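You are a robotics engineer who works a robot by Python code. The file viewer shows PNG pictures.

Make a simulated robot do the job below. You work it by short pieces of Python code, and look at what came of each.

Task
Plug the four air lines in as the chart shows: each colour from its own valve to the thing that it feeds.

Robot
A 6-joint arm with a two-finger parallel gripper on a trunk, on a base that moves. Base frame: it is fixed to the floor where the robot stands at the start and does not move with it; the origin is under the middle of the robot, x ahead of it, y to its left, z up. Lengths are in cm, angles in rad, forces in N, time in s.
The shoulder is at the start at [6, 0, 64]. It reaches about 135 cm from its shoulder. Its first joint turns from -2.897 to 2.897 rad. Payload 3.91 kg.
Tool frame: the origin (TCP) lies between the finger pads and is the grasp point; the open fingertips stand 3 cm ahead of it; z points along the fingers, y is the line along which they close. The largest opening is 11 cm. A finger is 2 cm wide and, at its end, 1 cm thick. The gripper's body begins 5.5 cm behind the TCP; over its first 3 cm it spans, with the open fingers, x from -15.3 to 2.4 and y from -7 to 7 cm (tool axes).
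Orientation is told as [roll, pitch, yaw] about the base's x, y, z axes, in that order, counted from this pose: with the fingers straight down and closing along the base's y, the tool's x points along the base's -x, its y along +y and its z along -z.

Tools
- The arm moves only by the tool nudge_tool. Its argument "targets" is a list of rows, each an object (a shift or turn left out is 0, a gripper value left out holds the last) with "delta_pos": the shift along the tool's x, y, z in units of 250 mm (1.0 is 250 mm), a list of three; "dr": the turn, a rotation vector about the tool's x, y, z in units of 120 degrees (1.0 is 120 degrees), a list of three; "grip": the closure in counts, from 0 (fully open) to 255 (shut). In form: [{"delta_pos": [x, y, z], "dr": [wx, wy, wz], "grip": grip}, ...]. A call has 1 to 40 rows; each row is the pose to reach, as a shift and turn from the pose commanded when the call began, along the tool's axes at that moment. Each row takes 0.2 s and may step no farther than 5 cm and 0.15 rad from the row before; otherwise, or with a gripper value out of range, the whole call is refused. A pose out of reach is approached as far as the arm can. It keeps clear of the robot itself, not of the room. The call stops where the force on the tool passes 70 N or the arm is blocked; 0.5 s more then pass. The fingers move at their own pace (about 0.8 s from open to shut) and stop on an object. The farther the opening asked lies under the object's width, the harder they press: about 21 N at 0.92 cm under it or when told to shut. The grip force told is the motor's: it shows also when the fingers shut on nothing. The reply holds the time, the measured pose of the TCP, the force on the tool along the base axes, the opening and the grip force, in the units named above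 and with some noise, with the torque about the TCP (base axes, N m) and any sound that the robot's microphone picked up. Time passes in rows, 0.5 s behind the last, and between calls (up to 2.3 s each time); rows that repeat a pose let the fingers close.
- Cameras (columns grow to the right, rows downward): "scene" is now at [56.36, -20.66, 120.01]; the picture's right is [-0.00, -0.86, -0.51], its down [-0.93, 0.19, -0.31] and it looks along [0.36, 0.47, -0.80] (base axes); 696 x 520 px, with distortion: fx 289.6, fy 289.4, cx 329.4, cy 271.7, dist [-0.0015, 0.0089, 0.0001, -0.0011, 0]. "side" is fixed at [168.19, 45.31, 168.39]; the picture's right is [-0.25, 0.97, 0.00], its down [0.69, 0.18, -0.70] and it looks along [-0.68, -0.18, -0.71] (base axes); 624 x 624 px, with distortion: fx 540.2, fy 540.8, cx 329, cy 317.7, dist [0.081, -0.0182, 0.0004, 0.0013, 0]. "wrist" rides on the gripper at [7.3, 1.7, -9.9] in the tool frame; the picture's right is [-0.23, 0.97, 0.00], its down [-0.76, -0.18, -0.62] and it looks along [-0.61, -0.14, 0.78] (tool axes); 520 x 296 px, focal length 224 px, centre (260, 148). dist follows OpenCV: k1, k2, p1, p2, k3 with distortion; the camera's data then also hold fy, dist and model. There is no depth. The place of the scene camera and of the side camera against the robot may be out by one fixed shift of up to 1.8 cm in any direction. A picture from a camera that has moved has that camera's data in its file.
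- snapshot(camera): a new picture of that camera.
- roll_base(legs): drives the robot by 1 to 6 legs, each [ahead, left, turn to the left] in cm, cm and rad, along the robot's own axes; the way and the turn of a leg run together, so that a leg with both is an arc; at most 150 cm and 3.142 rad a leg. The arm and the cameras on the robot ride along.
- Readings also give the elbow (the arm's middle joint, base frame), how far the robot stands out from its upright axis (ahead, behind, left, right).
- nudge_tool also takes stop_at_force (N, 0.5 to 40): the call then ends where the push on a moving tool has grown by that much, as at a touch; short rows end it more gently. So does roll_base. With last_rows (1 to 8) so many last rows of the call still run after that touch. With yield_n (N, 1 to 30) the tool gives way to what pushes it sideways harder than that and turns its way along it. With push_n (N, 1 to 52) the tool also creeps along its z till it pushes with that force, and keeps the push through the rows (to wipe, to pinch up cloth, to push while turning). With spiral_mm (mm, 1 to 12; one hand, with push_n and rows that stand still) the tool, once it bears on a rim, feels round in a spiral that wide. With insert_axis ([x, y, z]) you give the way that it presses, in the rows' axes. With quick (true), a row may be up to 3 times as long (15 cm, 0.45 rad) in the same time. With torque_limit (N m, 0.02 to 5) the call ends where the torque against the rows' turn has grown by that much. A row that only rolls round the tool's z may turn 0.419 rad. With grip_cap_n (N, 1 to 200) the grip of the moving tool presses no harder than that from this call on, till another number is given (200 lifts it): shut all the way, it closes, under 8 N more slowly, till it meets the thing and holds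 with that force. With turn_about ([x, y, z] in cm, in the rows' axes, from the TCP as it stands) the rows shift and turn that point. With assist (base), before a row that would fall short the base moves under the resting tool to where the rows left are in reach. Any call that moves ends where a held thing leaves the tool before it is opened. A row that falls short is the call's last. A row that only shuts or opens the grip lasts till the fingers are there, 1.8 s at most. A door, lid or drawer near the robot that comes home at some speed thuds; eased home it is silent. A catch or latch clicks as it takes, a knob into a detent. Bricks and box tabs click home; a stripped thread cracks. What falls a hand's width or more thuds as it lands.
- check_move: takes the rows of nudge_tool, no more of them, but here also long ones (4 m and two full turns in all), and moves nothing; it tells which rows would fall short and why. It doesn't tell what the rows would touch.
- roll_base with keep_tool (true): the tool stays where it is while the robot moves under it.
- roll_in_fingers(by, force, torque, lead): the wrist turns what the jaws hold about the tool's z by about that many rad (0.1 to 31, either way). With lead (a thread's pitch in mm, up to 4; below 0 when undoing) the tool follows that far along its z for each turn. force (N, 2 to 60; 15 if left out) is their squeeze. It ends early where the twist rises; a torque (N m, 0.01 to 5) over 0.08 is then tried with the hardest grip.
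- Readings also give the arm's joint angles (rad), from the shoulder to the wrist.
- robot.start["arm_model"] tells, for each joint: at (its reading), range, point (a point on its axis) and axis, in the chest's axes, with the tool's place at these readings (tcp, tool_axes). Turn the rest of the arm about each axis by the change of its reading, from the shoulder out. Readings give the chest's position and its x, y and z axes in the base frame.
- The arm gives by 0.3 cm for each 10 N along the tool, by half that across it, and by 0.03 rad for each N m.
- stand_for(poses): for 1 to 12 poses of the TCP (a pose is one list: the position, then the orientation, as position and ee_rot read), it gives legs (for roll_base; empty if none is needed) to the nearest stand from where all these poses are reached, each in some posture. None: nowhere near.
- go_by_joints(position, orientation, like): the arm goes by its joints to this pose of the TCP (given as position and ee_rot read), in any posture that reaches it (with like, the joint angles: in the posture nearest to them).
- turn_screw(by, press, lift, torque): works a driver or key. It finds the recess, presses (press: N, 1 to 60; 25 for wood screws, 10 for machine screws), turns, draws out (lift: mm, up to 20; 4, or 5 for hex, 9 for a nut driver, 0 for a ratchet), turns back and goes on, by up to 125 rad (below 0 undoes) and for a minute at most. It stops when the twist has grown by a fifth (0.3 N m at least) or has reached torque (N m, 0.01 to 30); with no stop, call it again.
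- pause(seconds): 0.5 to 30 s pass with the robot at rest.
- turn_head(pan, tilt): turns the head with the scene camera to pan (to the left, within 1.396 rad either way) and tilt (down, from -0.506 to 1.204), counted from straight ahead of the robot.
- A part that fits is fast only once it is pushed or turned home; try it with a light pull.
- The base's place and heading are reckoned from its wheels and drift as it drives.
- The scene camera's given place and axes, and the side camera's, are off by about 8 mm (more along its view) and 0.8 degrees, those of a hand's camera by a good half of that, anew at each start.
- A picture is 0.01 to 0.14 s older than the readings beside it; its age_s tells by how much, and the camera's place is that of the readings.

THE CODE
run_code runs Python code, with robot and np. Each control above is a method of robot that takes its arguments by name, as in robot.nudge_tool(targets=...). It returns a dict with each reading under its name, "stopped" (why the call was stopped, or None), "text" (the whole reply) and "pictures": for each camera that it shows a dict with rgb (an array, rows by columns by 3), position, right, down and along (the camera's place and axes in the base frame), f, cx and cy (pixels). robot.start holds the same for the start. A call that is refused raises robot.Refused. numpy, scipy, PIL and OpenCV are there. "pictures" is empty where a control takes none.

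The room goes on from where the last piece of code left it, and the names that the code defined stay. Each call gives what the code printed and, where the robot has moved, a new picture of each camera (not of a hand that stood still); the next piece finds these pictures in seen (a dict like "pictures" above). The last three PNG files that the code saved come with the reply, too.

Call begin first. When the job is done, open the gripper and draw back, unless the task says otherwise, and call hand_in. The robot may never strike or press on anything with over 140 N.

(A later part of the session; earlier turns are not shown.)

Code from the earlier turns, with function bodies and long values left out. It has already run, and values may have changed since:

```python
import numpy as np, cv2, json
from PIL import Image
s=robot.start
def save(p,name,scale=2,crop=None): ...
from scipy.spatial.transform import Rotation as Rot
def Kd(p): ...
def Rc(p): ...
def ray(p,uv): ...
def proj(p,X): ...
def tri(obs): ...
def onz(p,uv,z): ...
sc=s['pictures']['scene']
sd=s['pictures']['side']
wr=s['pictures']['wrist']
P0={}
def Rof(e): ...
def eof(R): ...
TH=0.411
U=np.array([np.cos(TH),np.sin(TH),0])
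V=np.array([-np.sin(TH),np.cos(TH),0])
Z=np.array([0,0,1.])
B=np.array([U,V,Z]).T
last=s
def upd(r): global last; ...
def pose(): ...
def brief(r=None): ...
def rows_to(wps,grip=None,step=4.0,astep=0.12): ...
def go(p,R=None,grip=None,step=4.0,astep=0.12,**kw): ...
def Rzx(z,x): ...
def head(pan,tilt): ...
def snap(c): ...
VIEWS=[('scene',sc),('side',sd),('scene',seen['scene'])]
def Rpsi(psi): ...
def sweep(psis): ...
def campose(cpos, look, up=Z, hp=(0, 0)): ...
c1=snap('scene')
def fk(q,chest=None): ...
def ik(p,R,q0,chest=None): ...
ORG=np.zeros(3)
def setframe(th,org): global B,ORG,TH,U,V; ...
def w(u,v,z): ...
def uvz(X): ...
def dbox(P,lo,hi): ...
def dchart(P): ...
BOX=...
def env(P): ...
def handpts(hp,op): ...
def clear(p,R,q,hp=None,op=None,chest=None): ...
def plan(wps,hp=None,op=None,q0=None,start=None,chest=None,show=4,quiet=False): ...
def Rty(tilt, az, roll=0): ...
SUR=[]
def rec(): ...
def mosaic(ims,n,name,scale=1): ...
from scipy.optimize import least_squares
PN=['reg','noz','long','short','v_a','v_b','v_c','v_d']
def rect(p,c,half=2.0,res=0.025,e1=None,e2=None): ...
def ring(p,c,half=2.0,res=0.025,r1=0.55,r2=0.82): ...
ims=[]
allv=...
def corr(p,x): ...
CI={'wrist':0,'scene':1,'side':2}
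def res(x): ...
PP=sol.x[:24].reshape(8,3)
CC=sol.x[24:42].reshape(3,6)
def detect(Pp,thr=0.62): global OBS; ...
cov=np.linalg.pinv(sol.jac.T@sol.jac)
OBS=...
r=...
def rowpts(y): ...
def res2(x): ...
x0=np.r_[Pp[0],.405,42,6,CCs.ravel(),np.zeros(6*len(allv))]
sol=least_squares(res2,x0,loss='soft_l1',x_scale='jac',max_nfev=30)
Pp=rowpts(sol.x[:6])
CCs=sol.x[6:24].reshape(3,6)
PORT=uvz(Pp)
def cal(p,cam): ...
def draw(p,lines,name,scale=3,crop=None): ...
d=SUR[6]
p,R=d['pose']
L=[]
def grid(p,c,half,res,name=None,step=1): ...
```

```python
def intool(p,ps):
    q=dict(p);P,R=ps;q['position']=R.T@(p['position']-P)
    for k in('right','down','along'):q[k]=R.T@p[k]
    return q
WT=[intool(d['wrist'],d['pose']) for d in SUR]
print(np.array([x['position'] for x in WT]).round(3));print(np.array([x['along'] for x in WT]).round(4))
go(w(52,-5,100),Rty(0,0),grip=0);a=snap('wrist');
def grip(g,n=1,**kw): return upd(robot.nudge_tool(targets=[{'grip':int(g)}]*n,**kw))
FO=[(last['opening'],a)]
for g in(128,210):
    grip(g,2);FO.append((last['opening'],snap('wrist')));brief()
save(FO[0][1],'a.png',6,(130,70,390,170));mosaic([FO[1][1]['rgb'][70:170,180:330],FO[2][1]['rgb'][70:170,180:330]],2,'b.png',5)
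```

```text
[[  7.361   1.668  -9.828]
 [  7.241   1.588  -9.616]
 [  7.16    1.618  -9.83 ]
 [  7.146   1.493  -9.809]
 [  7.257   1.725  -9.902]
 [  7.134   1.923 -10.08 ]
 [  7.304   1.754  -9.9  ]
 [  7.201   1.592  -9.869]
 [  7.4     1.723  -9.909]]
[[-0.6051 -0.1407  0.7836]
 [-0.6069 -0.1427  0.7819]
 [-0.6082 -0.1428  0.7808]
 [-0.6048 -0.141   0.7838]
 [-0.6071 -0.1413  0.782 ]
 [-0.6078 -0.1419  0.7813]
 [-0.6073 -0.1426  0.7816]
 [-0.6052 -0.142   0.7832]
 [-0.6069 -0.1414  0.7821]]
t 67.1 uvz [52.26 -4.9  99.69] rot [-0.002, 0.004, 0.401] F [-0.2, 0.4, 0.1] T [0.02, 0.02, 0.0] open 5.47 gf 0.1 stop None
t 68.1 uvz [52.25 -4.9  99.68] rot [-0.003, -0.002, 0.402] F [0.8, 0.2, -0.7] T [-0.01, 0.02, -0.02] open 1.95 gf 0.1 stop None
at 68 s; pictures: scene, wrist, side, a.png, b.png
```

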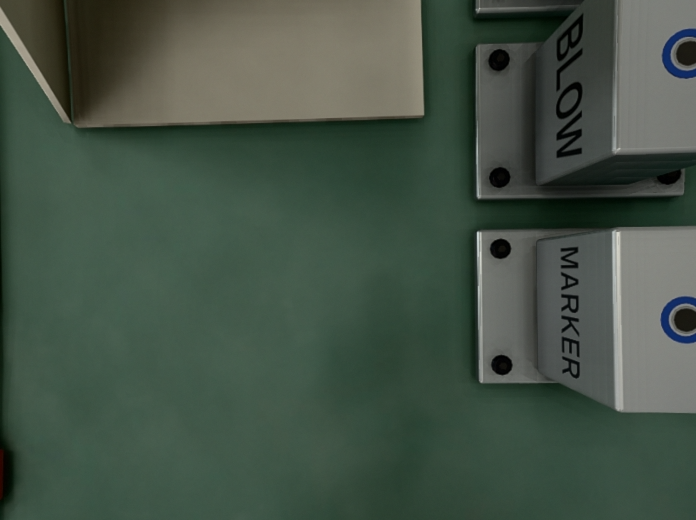

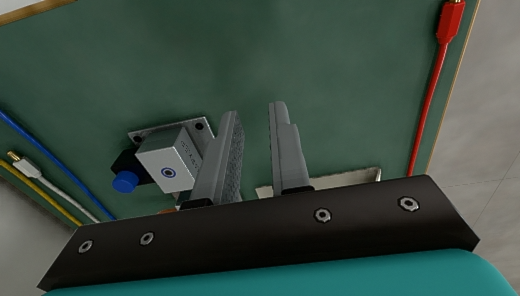

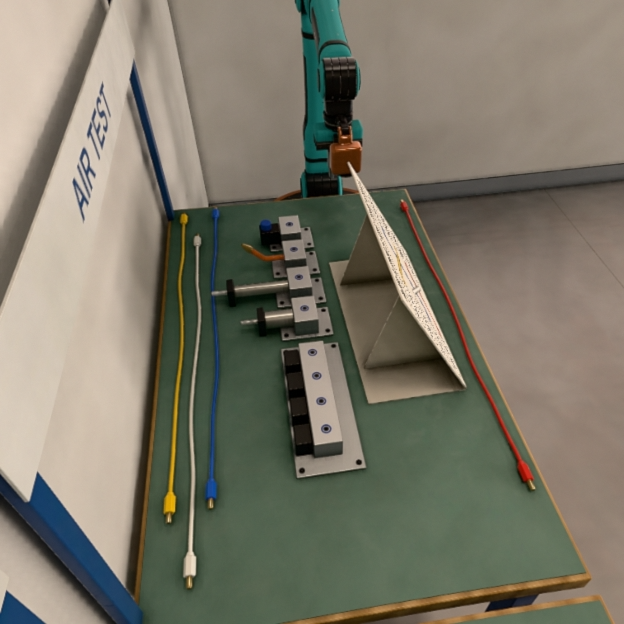

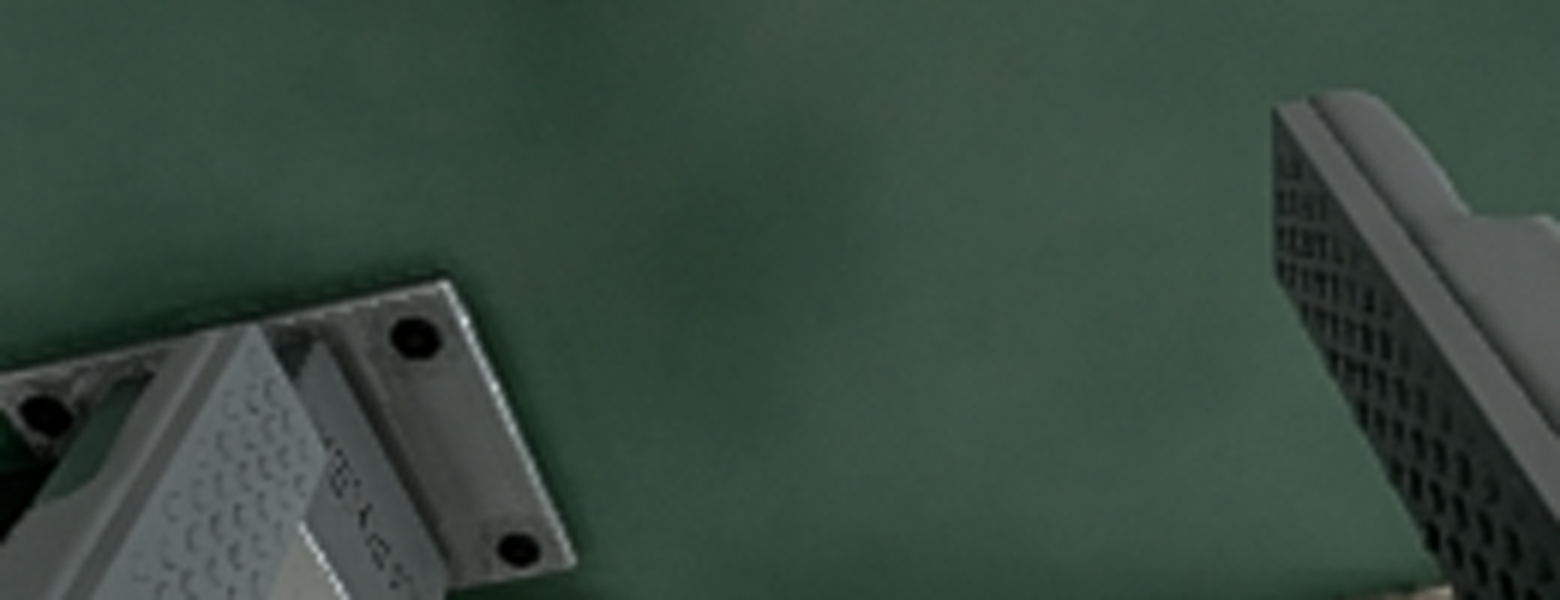

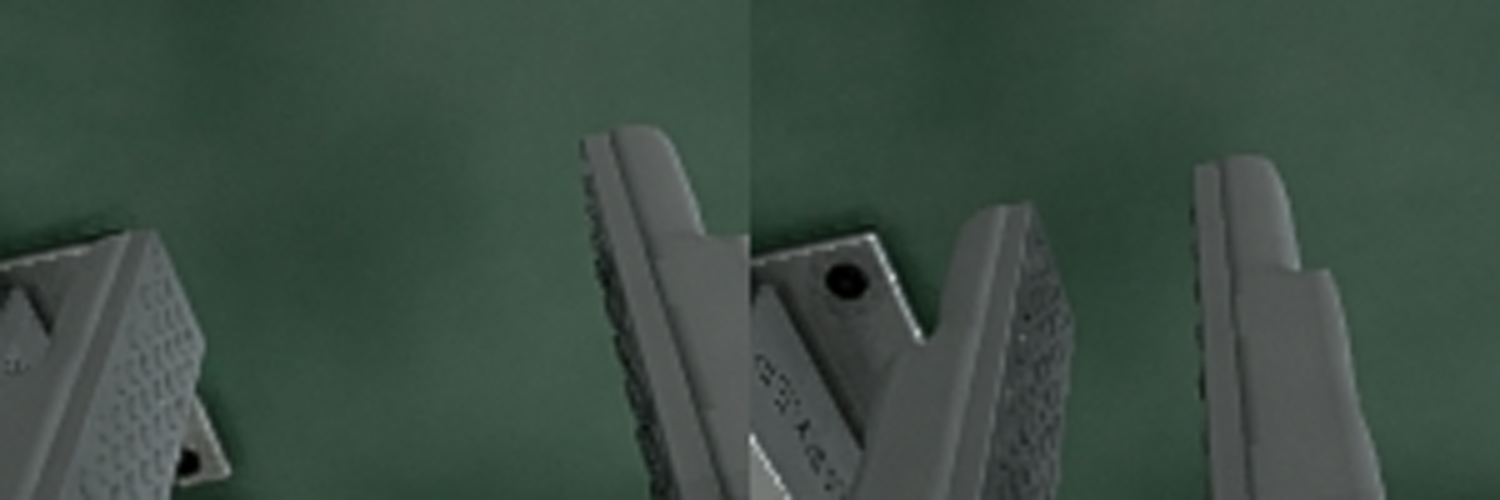

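```python
W0=dict(WT[0]);W0['position']=np.array([7.27,1.68,-9.87]);Rm=Rot.from_matrix([Rc(x) for x in WT]).mean().as_matrix();W0['right'],W0['down'],W0['along']=Rm.T
print(np.mean([x['position'] for x in WT],0),intool(wr,(np.array(s['position']),Rof(s['ee_rot'])))['position'])
FC=[(1,-5.495,172.6,123.25),(-1,-5.495,184.9,144.6),(1,5.495,341.75,87.4),(-1,5.495,342.1,115.4),(1,-2.735,210.4,115.2),(-1,-2.735,220.6,139.6),(1,2.735,296.2,97.2),(1,-.975,235.8,110.),(-1,-.975,244.8,134.6),(1,.975,268.8,102.8)]
FC=np.array(FC)
def res3(x):
    hw,tz=x[-2:];o=res2(x[:-2]);C=x[6:12]
    e=(proj(corr(W0,C),np.c_[FC[:,0]*hw,FC[:,1],np.full(len(FC),tz)])-FC[:,2:]).ravel()/0.6
    return np.r_[o,e,(hw-1)/.05,(tz-3)/.08]
sol3=least_squares(res3,np.r_[sol.x,1,3],loss='soft_l1',x_scale='jac',max_nfev=30)
print(sol3.x[:6],sol3.x[-2:]);CCs=sol3.x[6:24].reshape(3,6);print(CCs.round(4));r=res3(sol3.x);print((r[-22:-2]*.6).round(1));print(sol.cost,sol3.cost)
print(sol3.x[24:-2].reshape(-1,6).round(3))
Pp=rowpts(sol3.x[:6]);setframe(sol3.x[3],np.zeros(3));setframe(sol3.x[3],Pp[0]-B@np.array([61.5,-18.3,Pp[0][2]]));PORT=uvz(Pp);print(PORT.round(2),ORG)
mosaic([grid(cal(SUR[6]['scene'],'scene'),w(59,-41.5,85.4),6,.025),grid(cal(SUR[4]['wrist'],'wrist'),w(59,-41.5,85.4),6,.025),grid(cal(sc,'scene'),w(59,-41.5,85.4),6,.025),
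grid(cal(SUR[1]['wrist'],'wrist'),w(59,-41.5,85.4),6,.025),grid(cal(c1,'scene'),w(59,-41.5,85.4),6,.025),grid(cal(SUR[6]['wrist'],'wrist'),w(59,-41.5,85.4),6,.025)],3,'b.png')
```

```text
[ 7.24486703  1.67617763 -9.86039503] [ 7.13        1.68015916 -9.84168508]
[63.77521847  7.57985903 89.74791551  0.40550956 42.28606639  5.8119575 ] [0.98379569 2.99396016]
[[ 0.3217 -0.3496  0.0295 -0.0023 -0.001   0.0016]
 [-0.1549 -0.0886  0.002   0.0032  0.0011  0.01  ]
 [-0.1884 -0.1555  0.0448  0.0035 -0.0018  0.0126]]
[-1.1  0.2 -0.5  1.6 -0.2 -0.1 -0.3  0.1  0.3 -0.   0.3 -0.5 -1.  -0.
  1.1 -0.4  0.4 -0.3 -1.8  0.4]
44.3856666061187 58.9266299474875
[[-0.008  0.006  0.001 -0.001 -0.001 -0.   ]
 [ 0.023  0.025  0.003 -0.005  0.004  0.   ]
 [ 0.031  0.004 -0.001 -0.     0.007  0.001]
 [ 0.029 -0.016 -0.012  0.002  0.004  0.001]
 [ 0.011  0.029  0.001 -0.006  0.001  0.001]
 [-0.001 -0.024  0.006  0.004 -0.001 -0.001]
 [ 0.029 -0.027 -0.009  0.007  0.004  0.002]
 [-0.009  0.005  0.003 -0.    -0.001 -0.   ]
 [-0.014 -0.01  -0.001  0.001 -0.002 -0.   ]
 [ 0.037 -0.051 -0.04   0.     0.006 -0.005]
 [ 0.014  0.005 -0.001 -0.     0.001  0.   ]
 [ 0.052 -0.053  0.044  0.001  0.005  0.002]
 [-0.003  0.014 -0.014 -0.001 -0.     0.   ]
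 [ 0.     0.    -0.     0.    -0.    -0.   ]
 [ 0.     0.    -0.     0.    -0.     0.   ]
 [ 0.    -0.    -0.    -0.     0.     0.   ]
 [-0.132  0.181  0.036 -0.002 -0.033  0.005]
 [-0.085  0.033 -0.014 -0.002 -0.004  0.   ]
 [ 0.013 -0.018  0.002  0.004  0.002 -0.005]
 [-0.008 -0.003 -0.002  0.001 -0.003  0.   ]
 [-0.001 -0.001  0.     0.    -0.     0.   ]]
[[ 61.5  -18.3   89.75]
 [ 71.5  -18.3   89.75]
 [ 81.5  -18.3   89.75]
 [ 91.5  -18.3   89.75]
 [103.79 -18.3   89.75]
 [109.6  -18.3   89.75]
 [115.41 -18.3   89.75]
 [121.22 -18.3   89.75]] [0.04366315 0.13480318 0.        ]
at 68 s; pictures: b.png
```

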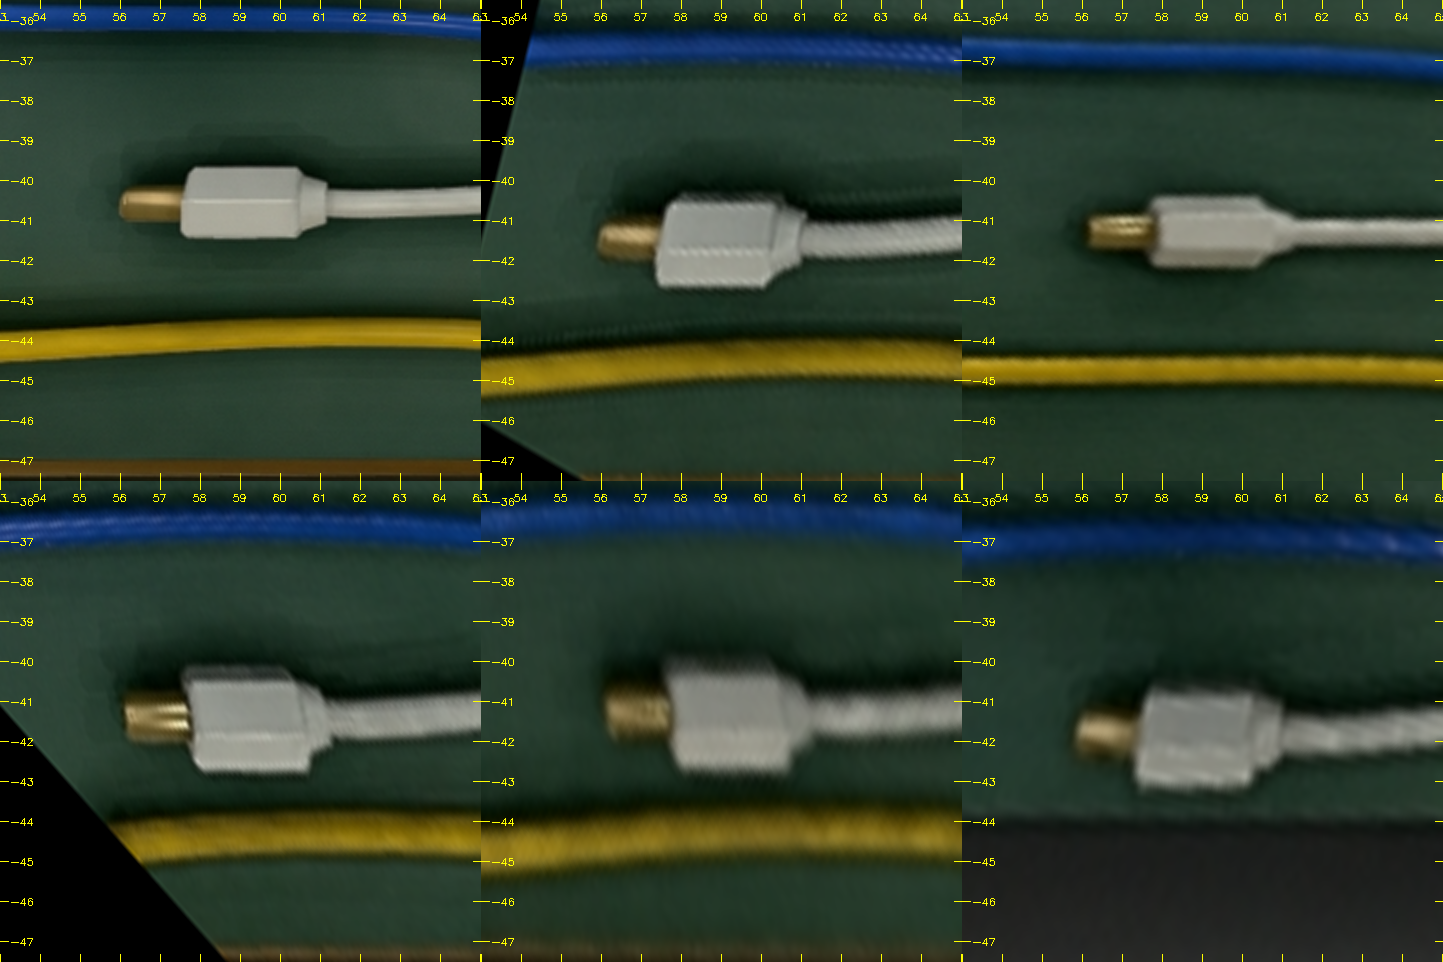

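```python
print('other table corner',uvz(onz(cal(c1,'scene'),(67,100),85)).round(0),'leg foot',uvz(onz(cal(c1,'scene'),(12,201),0)).round(0))
cs=VIEWS[2][1];print('room corner',uvz(onz(cs,(541,496),0)).round(0),'wall',uvz(onz(cs,(470,345),0)).round(0),'table corner',uvz(onz(cal(cs,'scene'),(147,329),84.75)).round(1),uvz(onz(cal(cs,'scene'),(596,132),84.75)).round(1))
BOX['table']=([42.5,-48.7,80],[260,17.3,84.75]);BOX['cons'][1][2]=89.75;BOX['valves'][1][2]=89.75;BOX['knob'][1][2]=91;BOX['nozzle'][1][2]=92.6;BOX['long'][1][2]=89.4;BOX['short'][1][2]=89.4
def base():
    x,y,h=last['robot x, y, heading'];return uvz([x,y,0])[:2],h-TH
def drive(u,v,hd,**kw):
    (bu,bv),h=base();d=np.array([u-bu,v-bv]);c,s_=np.cos(h),np.sin(h);legs=[]
    a=c*d[0]+s_*d[1];l=-s_*d[0]+c*d[1];t=(np.radians(hd)-h+np.pi)%(2*np.pi)-np.pi
    if np.hypot(a,l)>.3: legs.append([float(a),float(l),0])
    if abs(t)>.005: legs.append([0,0,float(t)])
    r=upd(robot.roll_base(legs=legs,**kw));print('base',base()[0].round(1),np.degrees(base()[1]).round(1),r['stopped']);return r
x=(w(36,-3,120),Rty(20,0));plan([x]);go(*x);brief();print(last['stands out'])
drive(0,58,0)
```

```text
other table corner [270.  28.  85.] leg foot [384. 115.   0.]
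room corner [-83. -54.   0.] wall [-13. -52.   0.] table corner [42.8 16.2 84.8] [ 42.7 -48.9  84.8]
 plan: lim 0.45 err 0.00 jump 0.04 [('head-chart', 8.5), ('mount-chart', 14.1), ('fing-table', 14.2), ('fing-cons', 15.1)] q [-0.38 -0.54  0.    1.78  0.01  1.55 -0.03]
t 70.1 uvz [ 35.74  -3.12 120.5 ] rot [0.002, -0.344, 0.405] F [-0.7, 0.2, -0.2] T [0.0, -0.01, 0.02] open 1.95 gf 0.1 stop None
[45.0, 30.5, 30.5, 30.5]
base [-0.4 55.9] 0.2 None
at 75 s; pictures: scene, wrist, side
```

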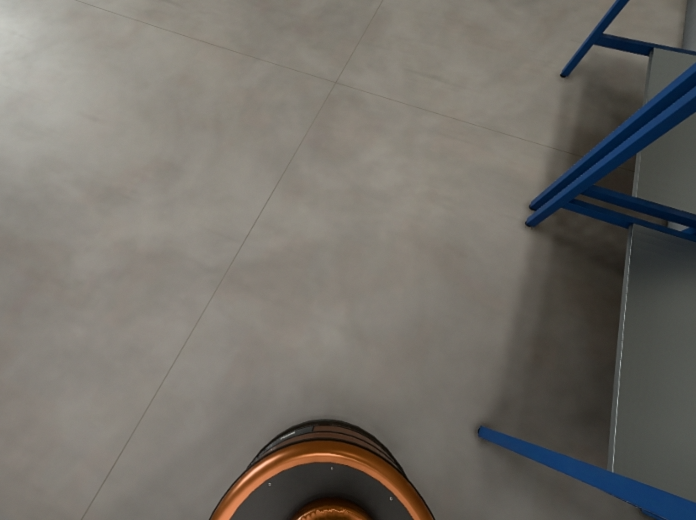

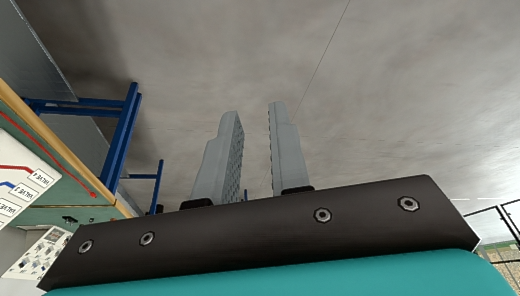

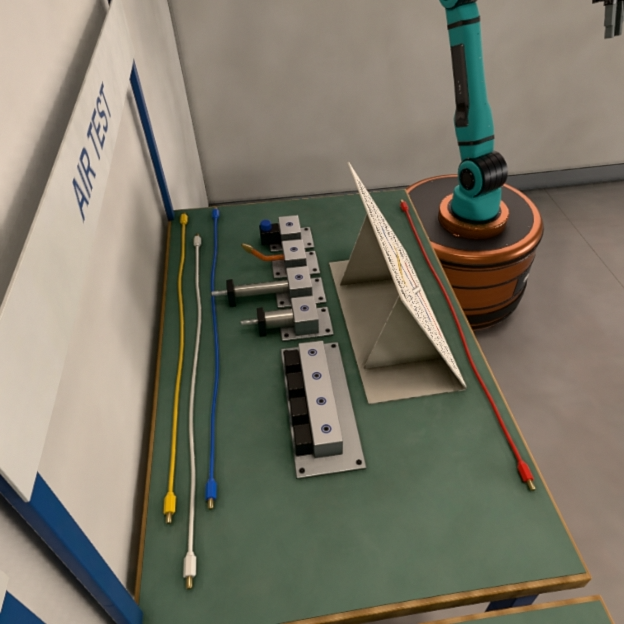

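```python
drive(130,54,-90);brief();print(last['joint angles'],last['chest position'],last['chest axes'])
def settle(t=0.5): return upd(robot.pause(seconds=t))
x=campose(w(128,2,112),w(114,-18,88));print(uvz(x[0]));o=plan([x])
```

```text
base [132.5  55.2] -86.9 None
t 84.9 uvz [145.41  21.85 120.51] rot [0.002, -0.345, -0.707] F [0.0, -0.3, -0.2] T [0.01, 0.03, 0.0] open 1.95 gf 0.1 stop None
[-0.379, -0.543, 0.0, 1.773, 0.01, 1.566, -0.026] [102.48, 97.74, 64.03] [[0.4428, -0.8966, -0.0003], [0.8966, 0.4428, 0.0002], [-0.0001, -0.0004, 1.0]]
[131.97187527   7.67410753 103.27145427]
 plan: lim 0.40 err 0.00 jump 0.13 [('head-chart', 14.7), ('fing-table', 15.8), ('fing-chart', 16.0), ('wcam-table', 18.5)] q [-0.2  -0.5   0.    2.17 -0.69  1.01  1.1 ]
at 85 s; pictures: scene, wrist, side
```

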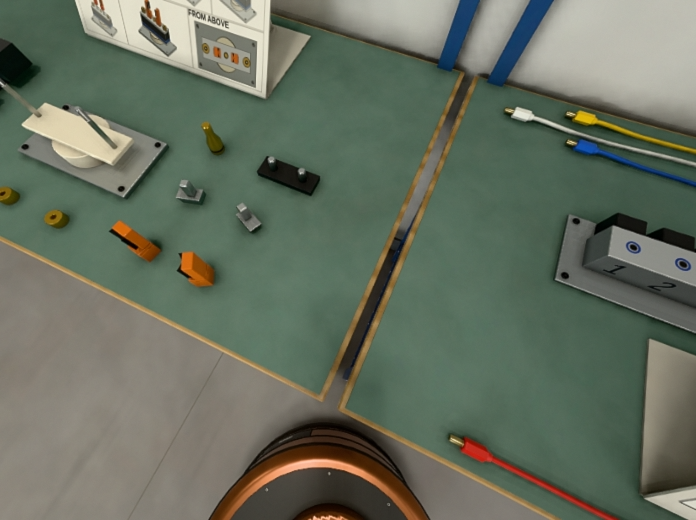

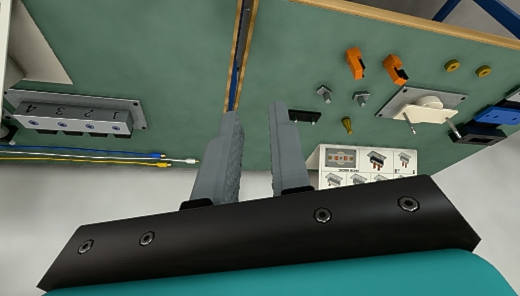

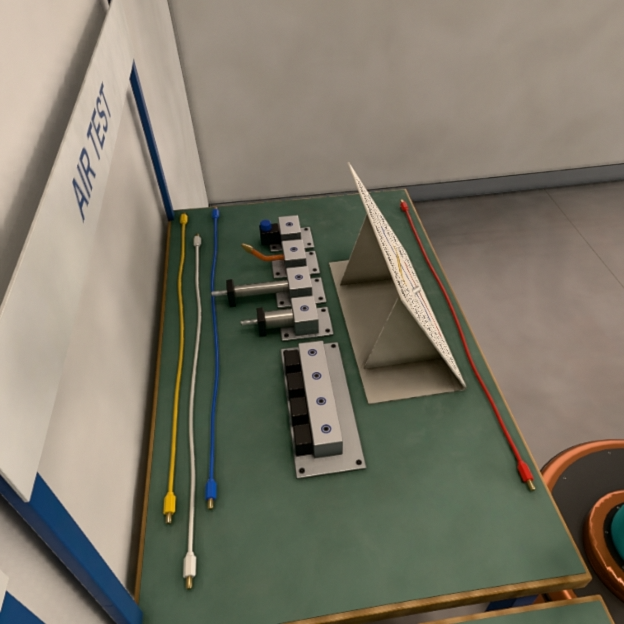

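```python
go(*x);settle(1);c=cal(snap('scene'),'scene');a=cal(snap('wrist'),'wrist')
L=[([w(*p)],(255,0,0)) for p in PORT]
draw(c,L,'a.png',2)
for k in range(4,8):
    r=ring(c,w(*PORT[k]),half=3.6,r1=.63,r2=.92)
    if r: print(k,(uvz(r['X'])-PORT[k]).round(2),r['score'])
```

```text
4 [ 0.17 -0.55  0.  ] 0.8215129375457764
5 [ 0.15 -0.45  0.  ] 0.842249870300293
6 [ 0.1  -0.32  0.  ] 0.8880729675292969
7 [ 0.05 -0.2   0.  ] 0.9114089012145996
at 88 s; pictures: scene, wrist, side, a.png
```

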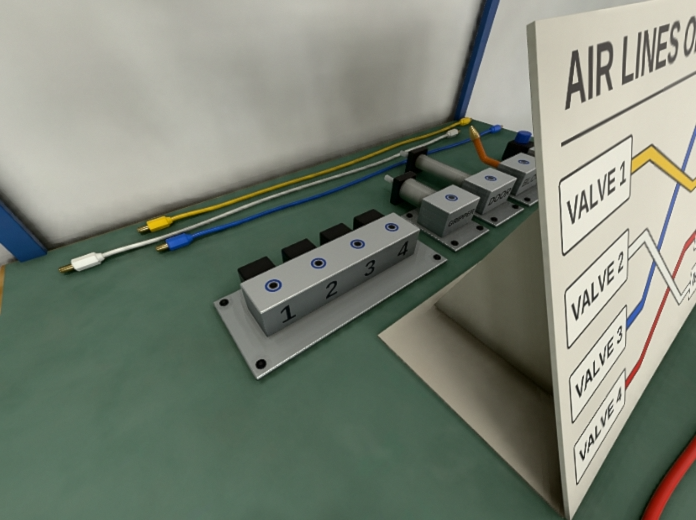

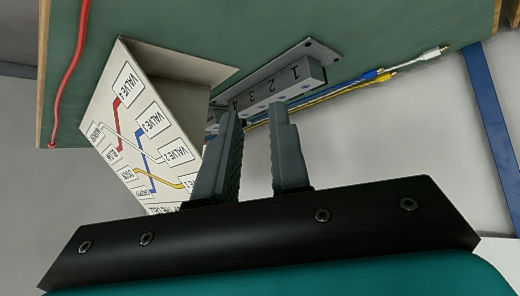

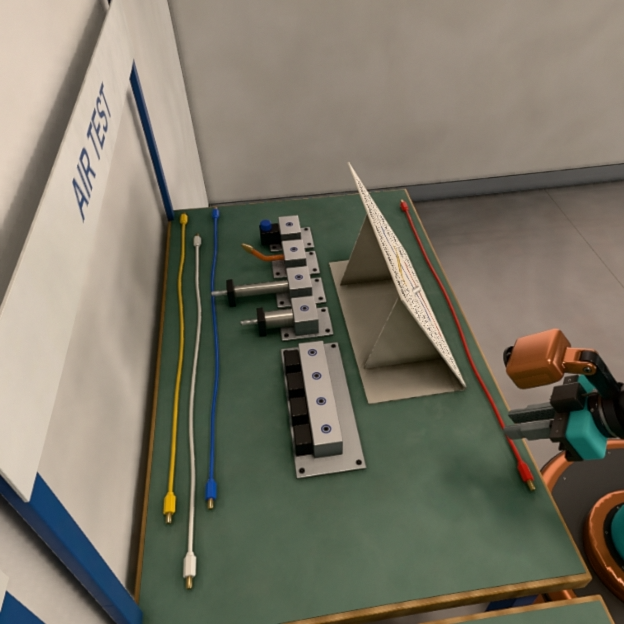

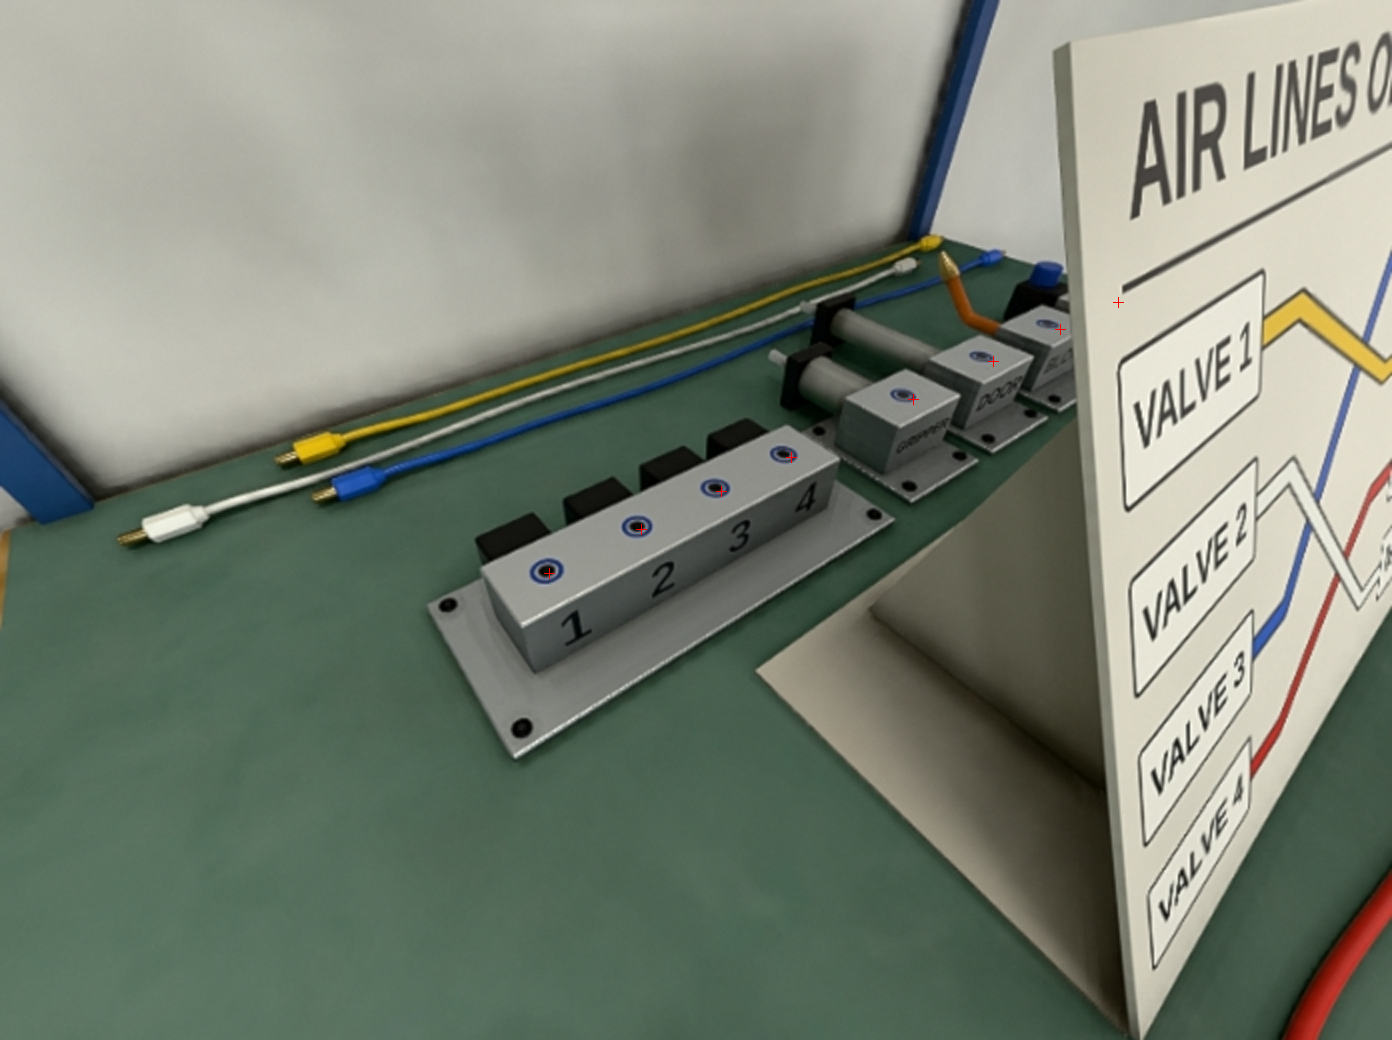

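```python
SIDEB=cal(sd,'side');SIDEB={**SIDEB,'position':uvz(SIDEB['position']),'right':SIDEB['right']@B,'down':SIDEB['down']@B,'along':SIDEB['along']@B}
def side(p=None):
    p=p or snap('side');return {**SIDEB,'rgb':p['rgb'],'position':w(*SIDEB['position']),'right':B@SIDEB['right'],'down':B@SIDEB['down'],'along':B@SIDEB['along']}
def reloc(pics,ks=range(8),half=2.6,thr=.75,apply=True,sth=.02):
    A=[];Wt=[];Xs=[]
    for p in pics:
        for k in ks:
            X=w(*PORT[k]);r=ring(p,X,half=half,r1=.63,r2=.92)
            if r and r['score']>thr:
                o,v=ray(p,r['uv']);dist=np.linalg.norm(X-o);A.append(PORT[k][:2]);Xs.append(uvz(r['X'])[:2]);Wt.append(1/(.03+dist*.004/abs(v[2])))
                print('  port',k,(uvz(r['X'])-PORT[k])[:2].round(2),round(r['score'],2),round(1/Wt[-1],2))
    A,Xs,Wt=map(np.array,(A,Xs,Wt))
    if len(A)==0: print('none');return
    m=A.mean(0)
    def f(x):
        R=np.array([[np.cos(x[2]),-np.sin(x[2])],[np.sin(x[2]),np.cos(x[2])]]);return np.r_[(((A-m)@R.T+m+x[:2]-Xs)*Wt[:,None]).ravel(),x[2]/sth]
    x=least_squares(f,np.zeros(3),loss='soft_l1').x;print('  shift',x.round(3))
    if apply:
        M=w(m[0]+x[0],m[1]+x[1],0);setframe(TH+x[2],np.zeros(3));setframe(TH,M-B@np.array([m[0],m[1],0]))
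reloc([c],half=2.9,thr=.6)
print(base())
wp=[(w(125,16,106),Rty(0,-20)),(w(112,16,100),Rty(0,0))];o=plan(wp,op=3)
```

```text
port 2 [ 0.   -1.05] 0.6 0.59
  port 3 [ 0.1  -0.82] 0.71 0.44
  port 4 [ 0.17 -0.55] 0.82 0.3
  port 5 [ 0.15 -0.45] 0.84 0.26
  port 6 [ 0.1  -0.32] 0.89 0.22
  port 7 [ 0.05 -0.2 ] 0.91 0.2
  shift [ 0.102 -0.533  0.017]
(array([133.64094609,  55.21153453]), np.float64(-1.5334163405476966))
 plan: lim 0.40 err 0.00 jump 0.17 [('fing-chart', 9.4), ('body-chart', 10.0), ('fing-table', 12.2), ('head-chart', 13.1)] q [ 0.61 -0.33  0.    2.01 -0.    1.47 -2.15]
at 88 s; pictures: none, as the robot has not moved
```

```python
CMD=[None]
def path(wps,grip=None,step=4.0,astep=0.12,**kw):
    rows=rows_to(wps,grip,step,astep)
    if len(rows)<=40: return upd(robot.nudge_tool(targets=rows,**kw))
    for p,R in wps:
        r=go(p,R,grip,step,astep,**kw)
        if r['stopped']:break
    return r
def G(op): return int(round(255*(1-op/11)))
def wrist(): return cal(snap('wrist'),'wrist')
path(wp,grip=G(3));settle();brief()
a=wrist();b=side()
mosaic([grid(a,w(112,12,85.08),10,.03),grid(b,w(112,12,85.08),10,.03)],2,'a.png')
```

```text
t 93.7 uvz [111.99  16.07 100.  ] rot [0.003, 0.002, 0.414] F [0.2, 0.2, 0.1] T [0.01, -0.03, -0.01] open 3.08 gf 0.1 stop None
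at 94 s; pictures: scene, wrist, side, a.png
```

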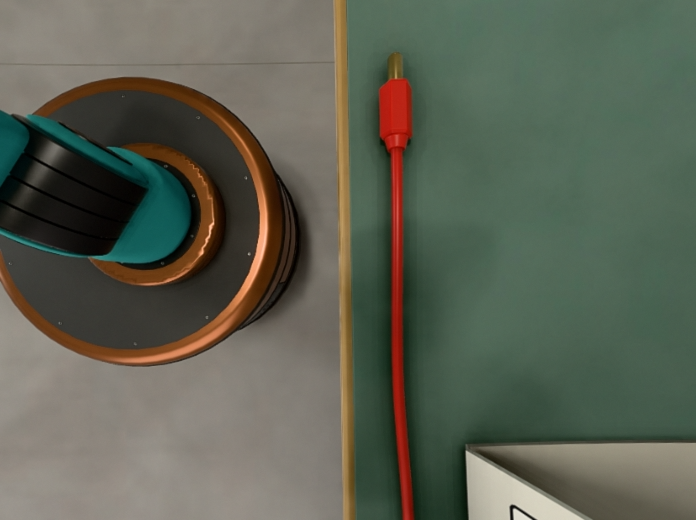

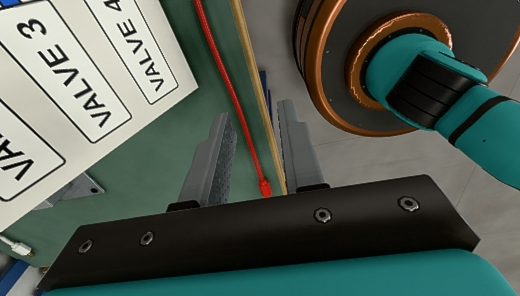

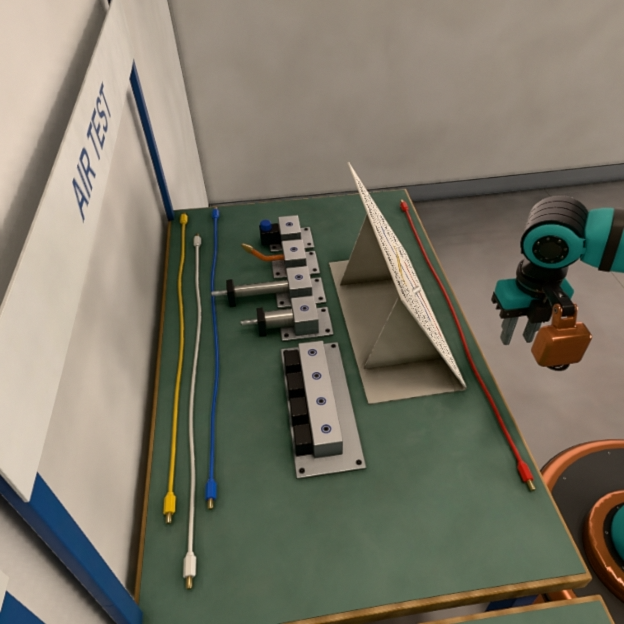

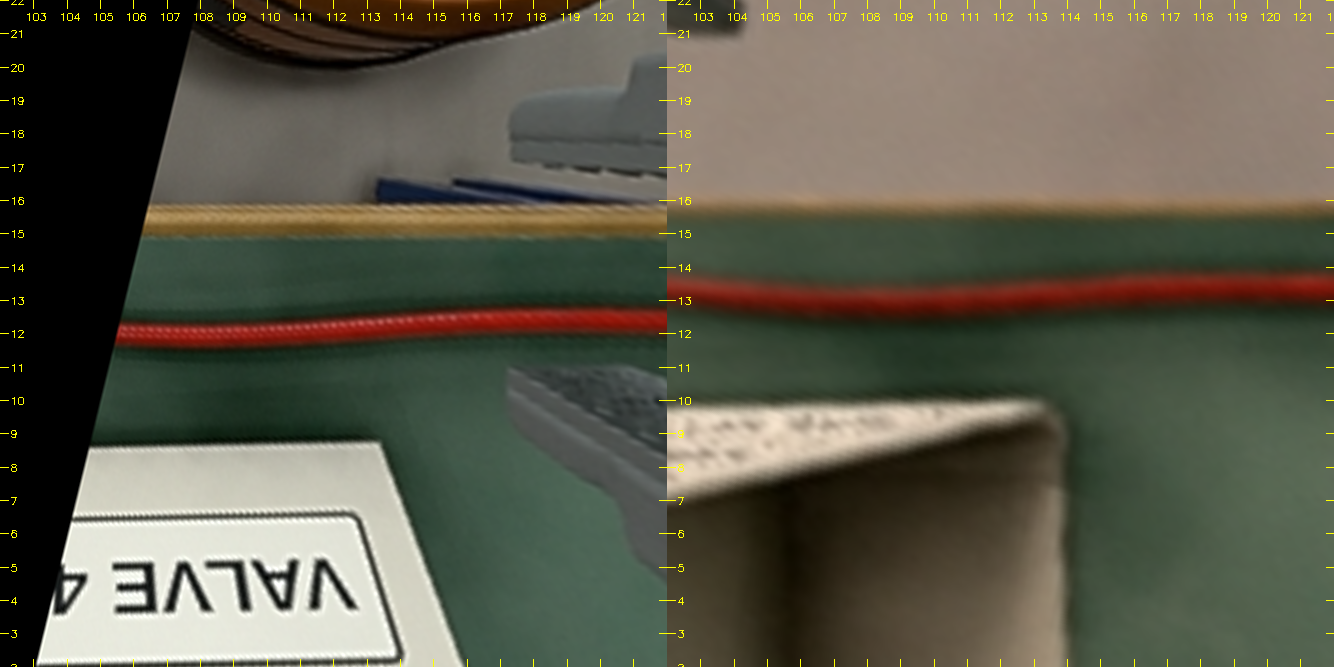

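```python
def fine(p,R=None,tol=.08,n=2,**kw):
    for i in range(n+1):
        r=go(p,R,**kw)
        if r['stopped']: return r
        r=settle()
        if np.linalg.norm(pose()[0]-p)<tol:break
    return r
Rg=Rot.from_rotvec(-U*np.radians(3)).as_matrix()@Rty(0,0);print(Rg[:,2]@B)
p=w(107.5,12.15,90.5);plan([(p,Rg)],op=2)
fine(p,Rg,grip=G(2.0));brief()
a=wrist();P,R=pose()
L=[(P+np.array([[1,sy*1,0],[1,sy*1,3],[-1,sy*1,3]])@R.T,(255,255,0)) for sy in(-1,1)]+[(np.array([w(104,12,85.08),w(111,12,85.08)]),(0,255,255))]
draw(a,L,'a.png',3)
```

```text
[ 1.62225249e-19 -5.23359562e-02 -9.98629535e-01]
 plan: lim 0.47 err 0.00 jump 0.06 [('fing-chart', 1.6), ('body-chart', 2.3), ('fing-table', 2.7), ('head-chart', 4.0)] q [ 0.66 -0.23  0.    2.1   0.03  1.23 -2.21]
t 97.5 uvz [107.57  12.26  90.54] rot [-0.056, 0.006, 0.426] F [0.1, -0.7, -0.6] T [0.03, 0.01, -0.02] open 1.99 gf 0.1 stop None
at 98 s; pictures: scene, wrist, side, a.png
```

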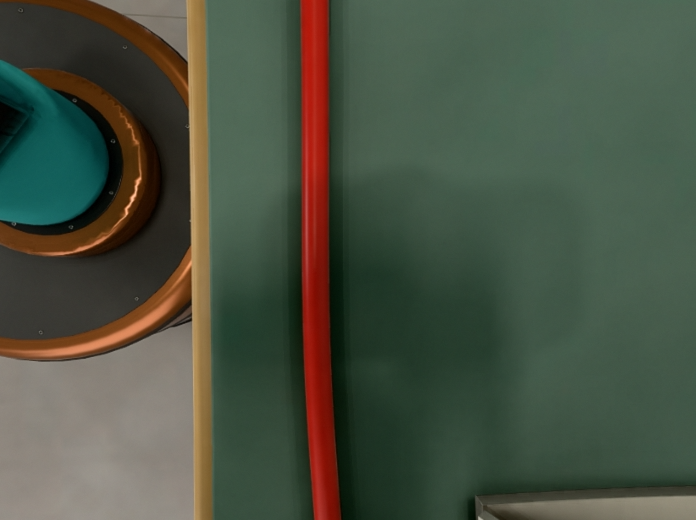

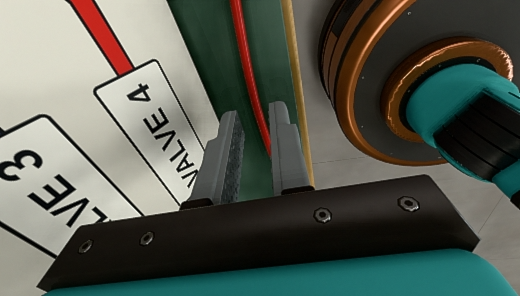

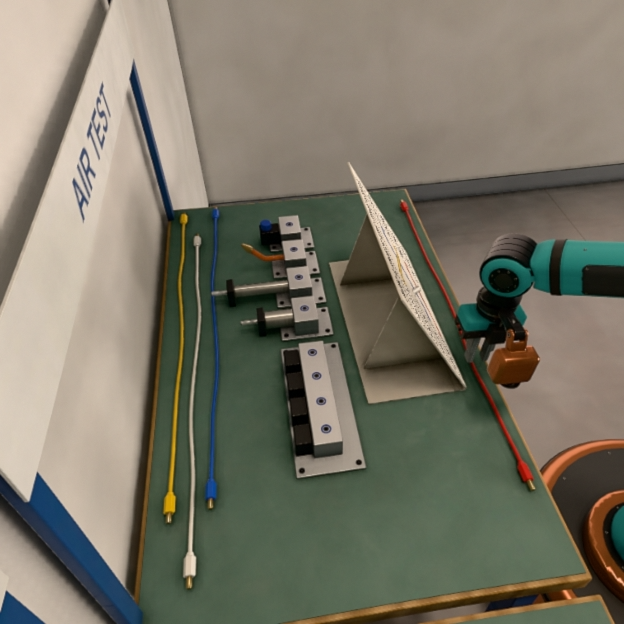

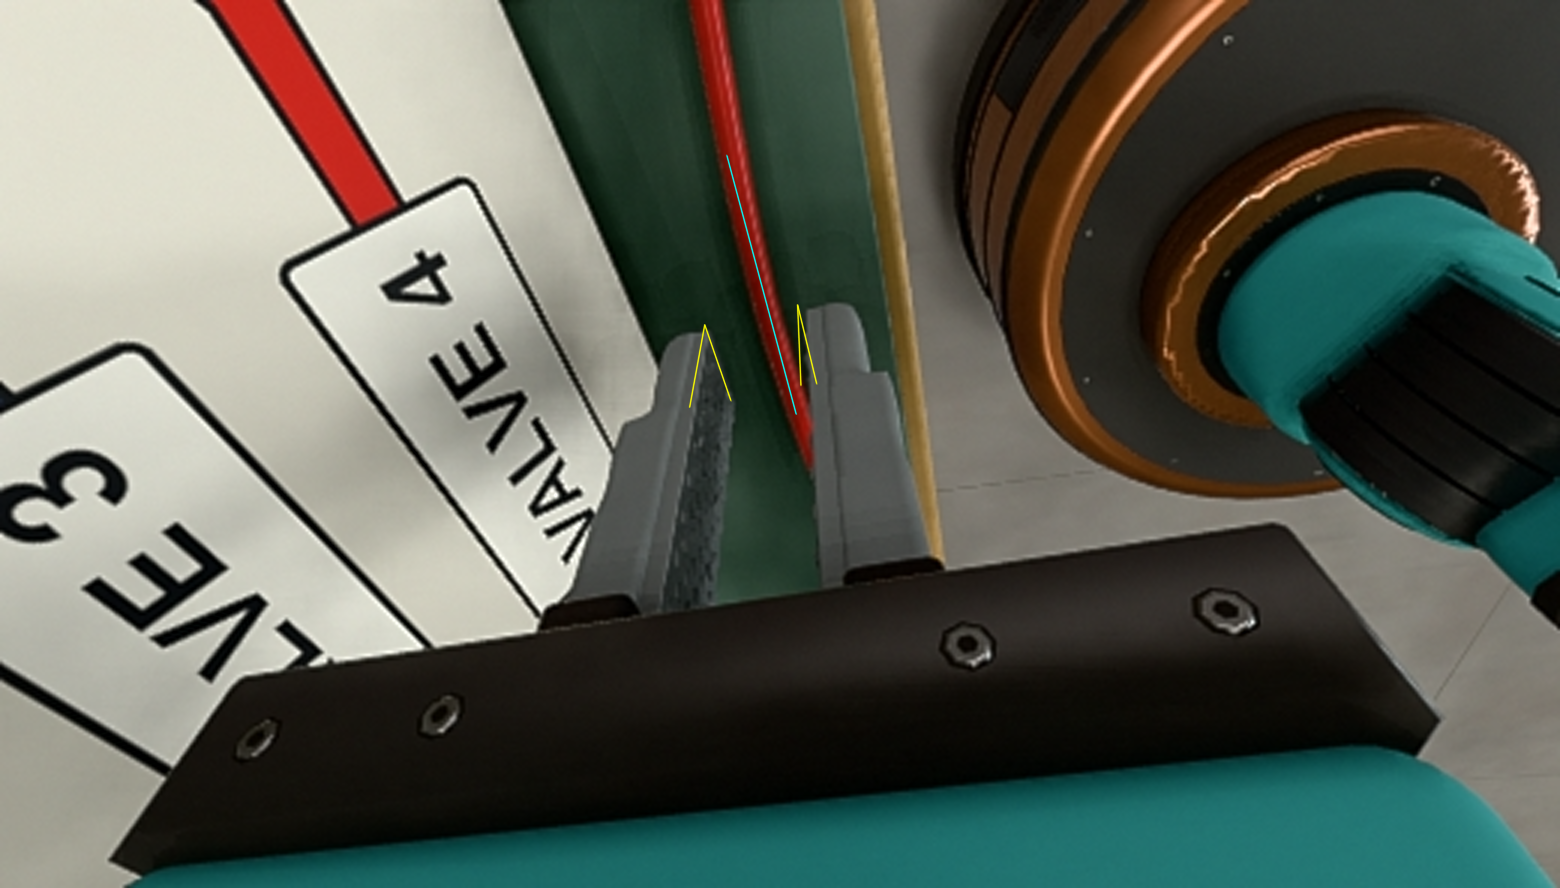

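```python
def rel(d,step=4.0,grip=None,**kw):
    # shift by d (base axes) from the commanded pose, no turn
    P,R=pose();d=np.array(d,float);n=max(1,int(np.ceil(np.linalg.norm(d)/step)))
    rows=[{'delta_pos':(R.T@d*i/n/25).tolist()} for i in range(1,n+1)]
    if grip is not None:
        for r in rows:r['grip']=int(grip)
    return upd(robot.nudge_tool(targets=rows,**kw))
rel(-2.2*Z-.1*V,step=1,stop_at_force=3);brief()
rel(-1.2*Z,step=.1,stop_at_force=3);brief();print(last['text'])
```

```text
t 99.0 uvz [107.47  12.15  88.43] rot [-0.053, 0.004, 0.422] F [0.4, 0.8, -0.8] T [-0.03, 0.0, 0.02] open 1.99 gf 0.1 stop None
t 100.6 uvz [107.57  12.08  88.15] rot [-0.053, 0.004, 0.422] F [0.3, 0.0, 0.8] T [0.02, -0.04, 0.0] open 1.99 gf 0.1 stop stopped in row 6: the force on the tool changed by as much as was asked; the commanded pose now lies on the row's line, as far along as the tool got
t: 100.6
position: [93.93, 53.07, 88.15]
ee_rot: [-0.053, 0.004, 0.422]
ft_force: [0.3, 0.0, 0.8]
ft_torque: [0.02, -0.04, 0.0]
opening: 1.99
grasp_force: 0.1
joint angles: [0.661, -0.225, 0.0, 2.14, 0.031, 1.178, -2.208]
elbow: [103.99, 106.18, 122.8]
joints allow a turn about the tool's z of: [5.061, -0.698]
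robot x, y, heading: [100.03, 103.1, -1.111]
stands out: [47.9, 30.5, 30.5, 37.4]
chest position: [102.47, 97.73, 63.94]
chest axes: [[0.4438, -0.8961, -0.0017], [0.8961, 0.4438, 0.0005], [0.0003, -0.0017, 1.0]]
head pan, tilt: [-0.002, 0.0]
stopped in row 6: the force on the tool changed by as much as was asked; the commanded pose now lies on the row's line, as far along as the tool got
at 101 s; pictures: scene, wrist, side
```

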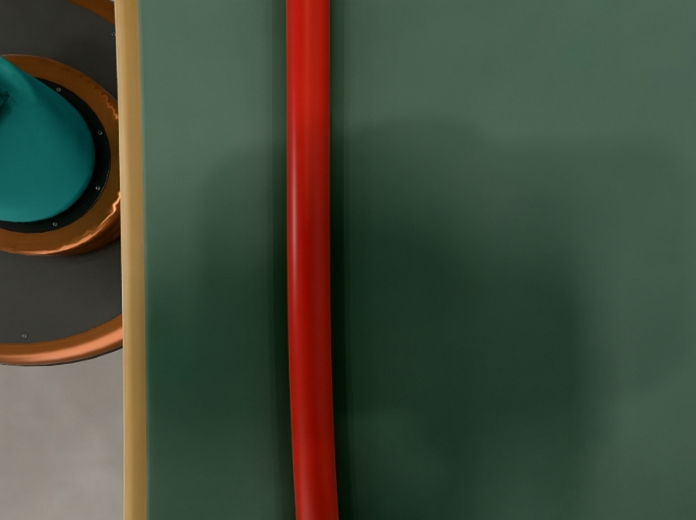

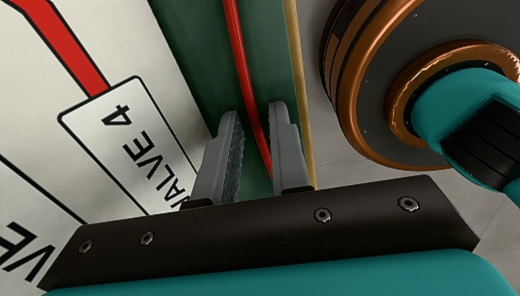

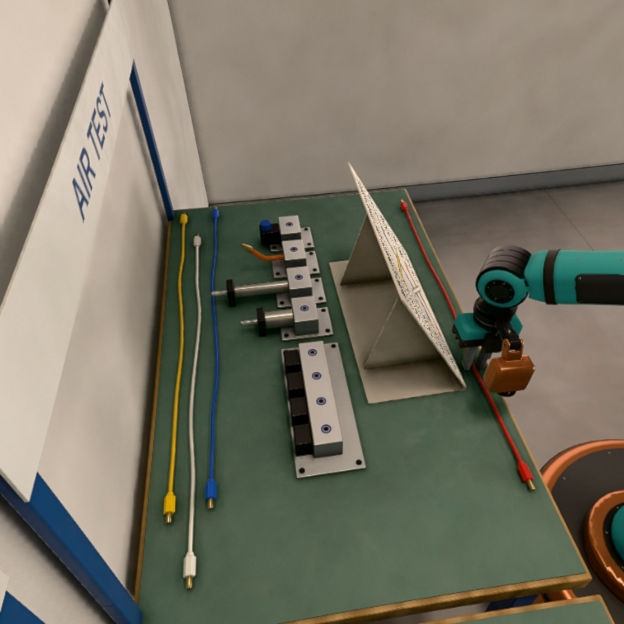

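```python
ZT=85.03;BOX['table'][1][2]=ZT;BOX['table'][1][1]=16.2
grip(255,2);brief()
rel(3*Z+.3*V,step=1);brief()
rel(12*Z,step=2);brief()
save(snap('side'),'a.png',3,(330,130,624,540))
```

```text
t 101.4 uvz [107.54  12.08  88.15] rot [-0.053, 0.003, 0.422] F [1.1, 0.5, 0.1] T [0.01, -0.05, -0.05] open 0.53 gf 21.6 stop None
t 102.7 uvz [107.72  12.61  91.07] rot [-0.053, 0.004, 0.422] F [0.7, 0.6, -0.5] T [0.03, -0.01, 0.02] open 0.53 gf 21.2 stop None
t 104.3 uvz [107.45  12.48 103.13] rot [-0.053, 0.004, 0.422] F [0.6, 0.0, -0.2] T [0.03, -0.02, -0.03] open 0.53 gf 20.8 stop None
at 104 s; pictures: scene, wrist, side, a.png
```

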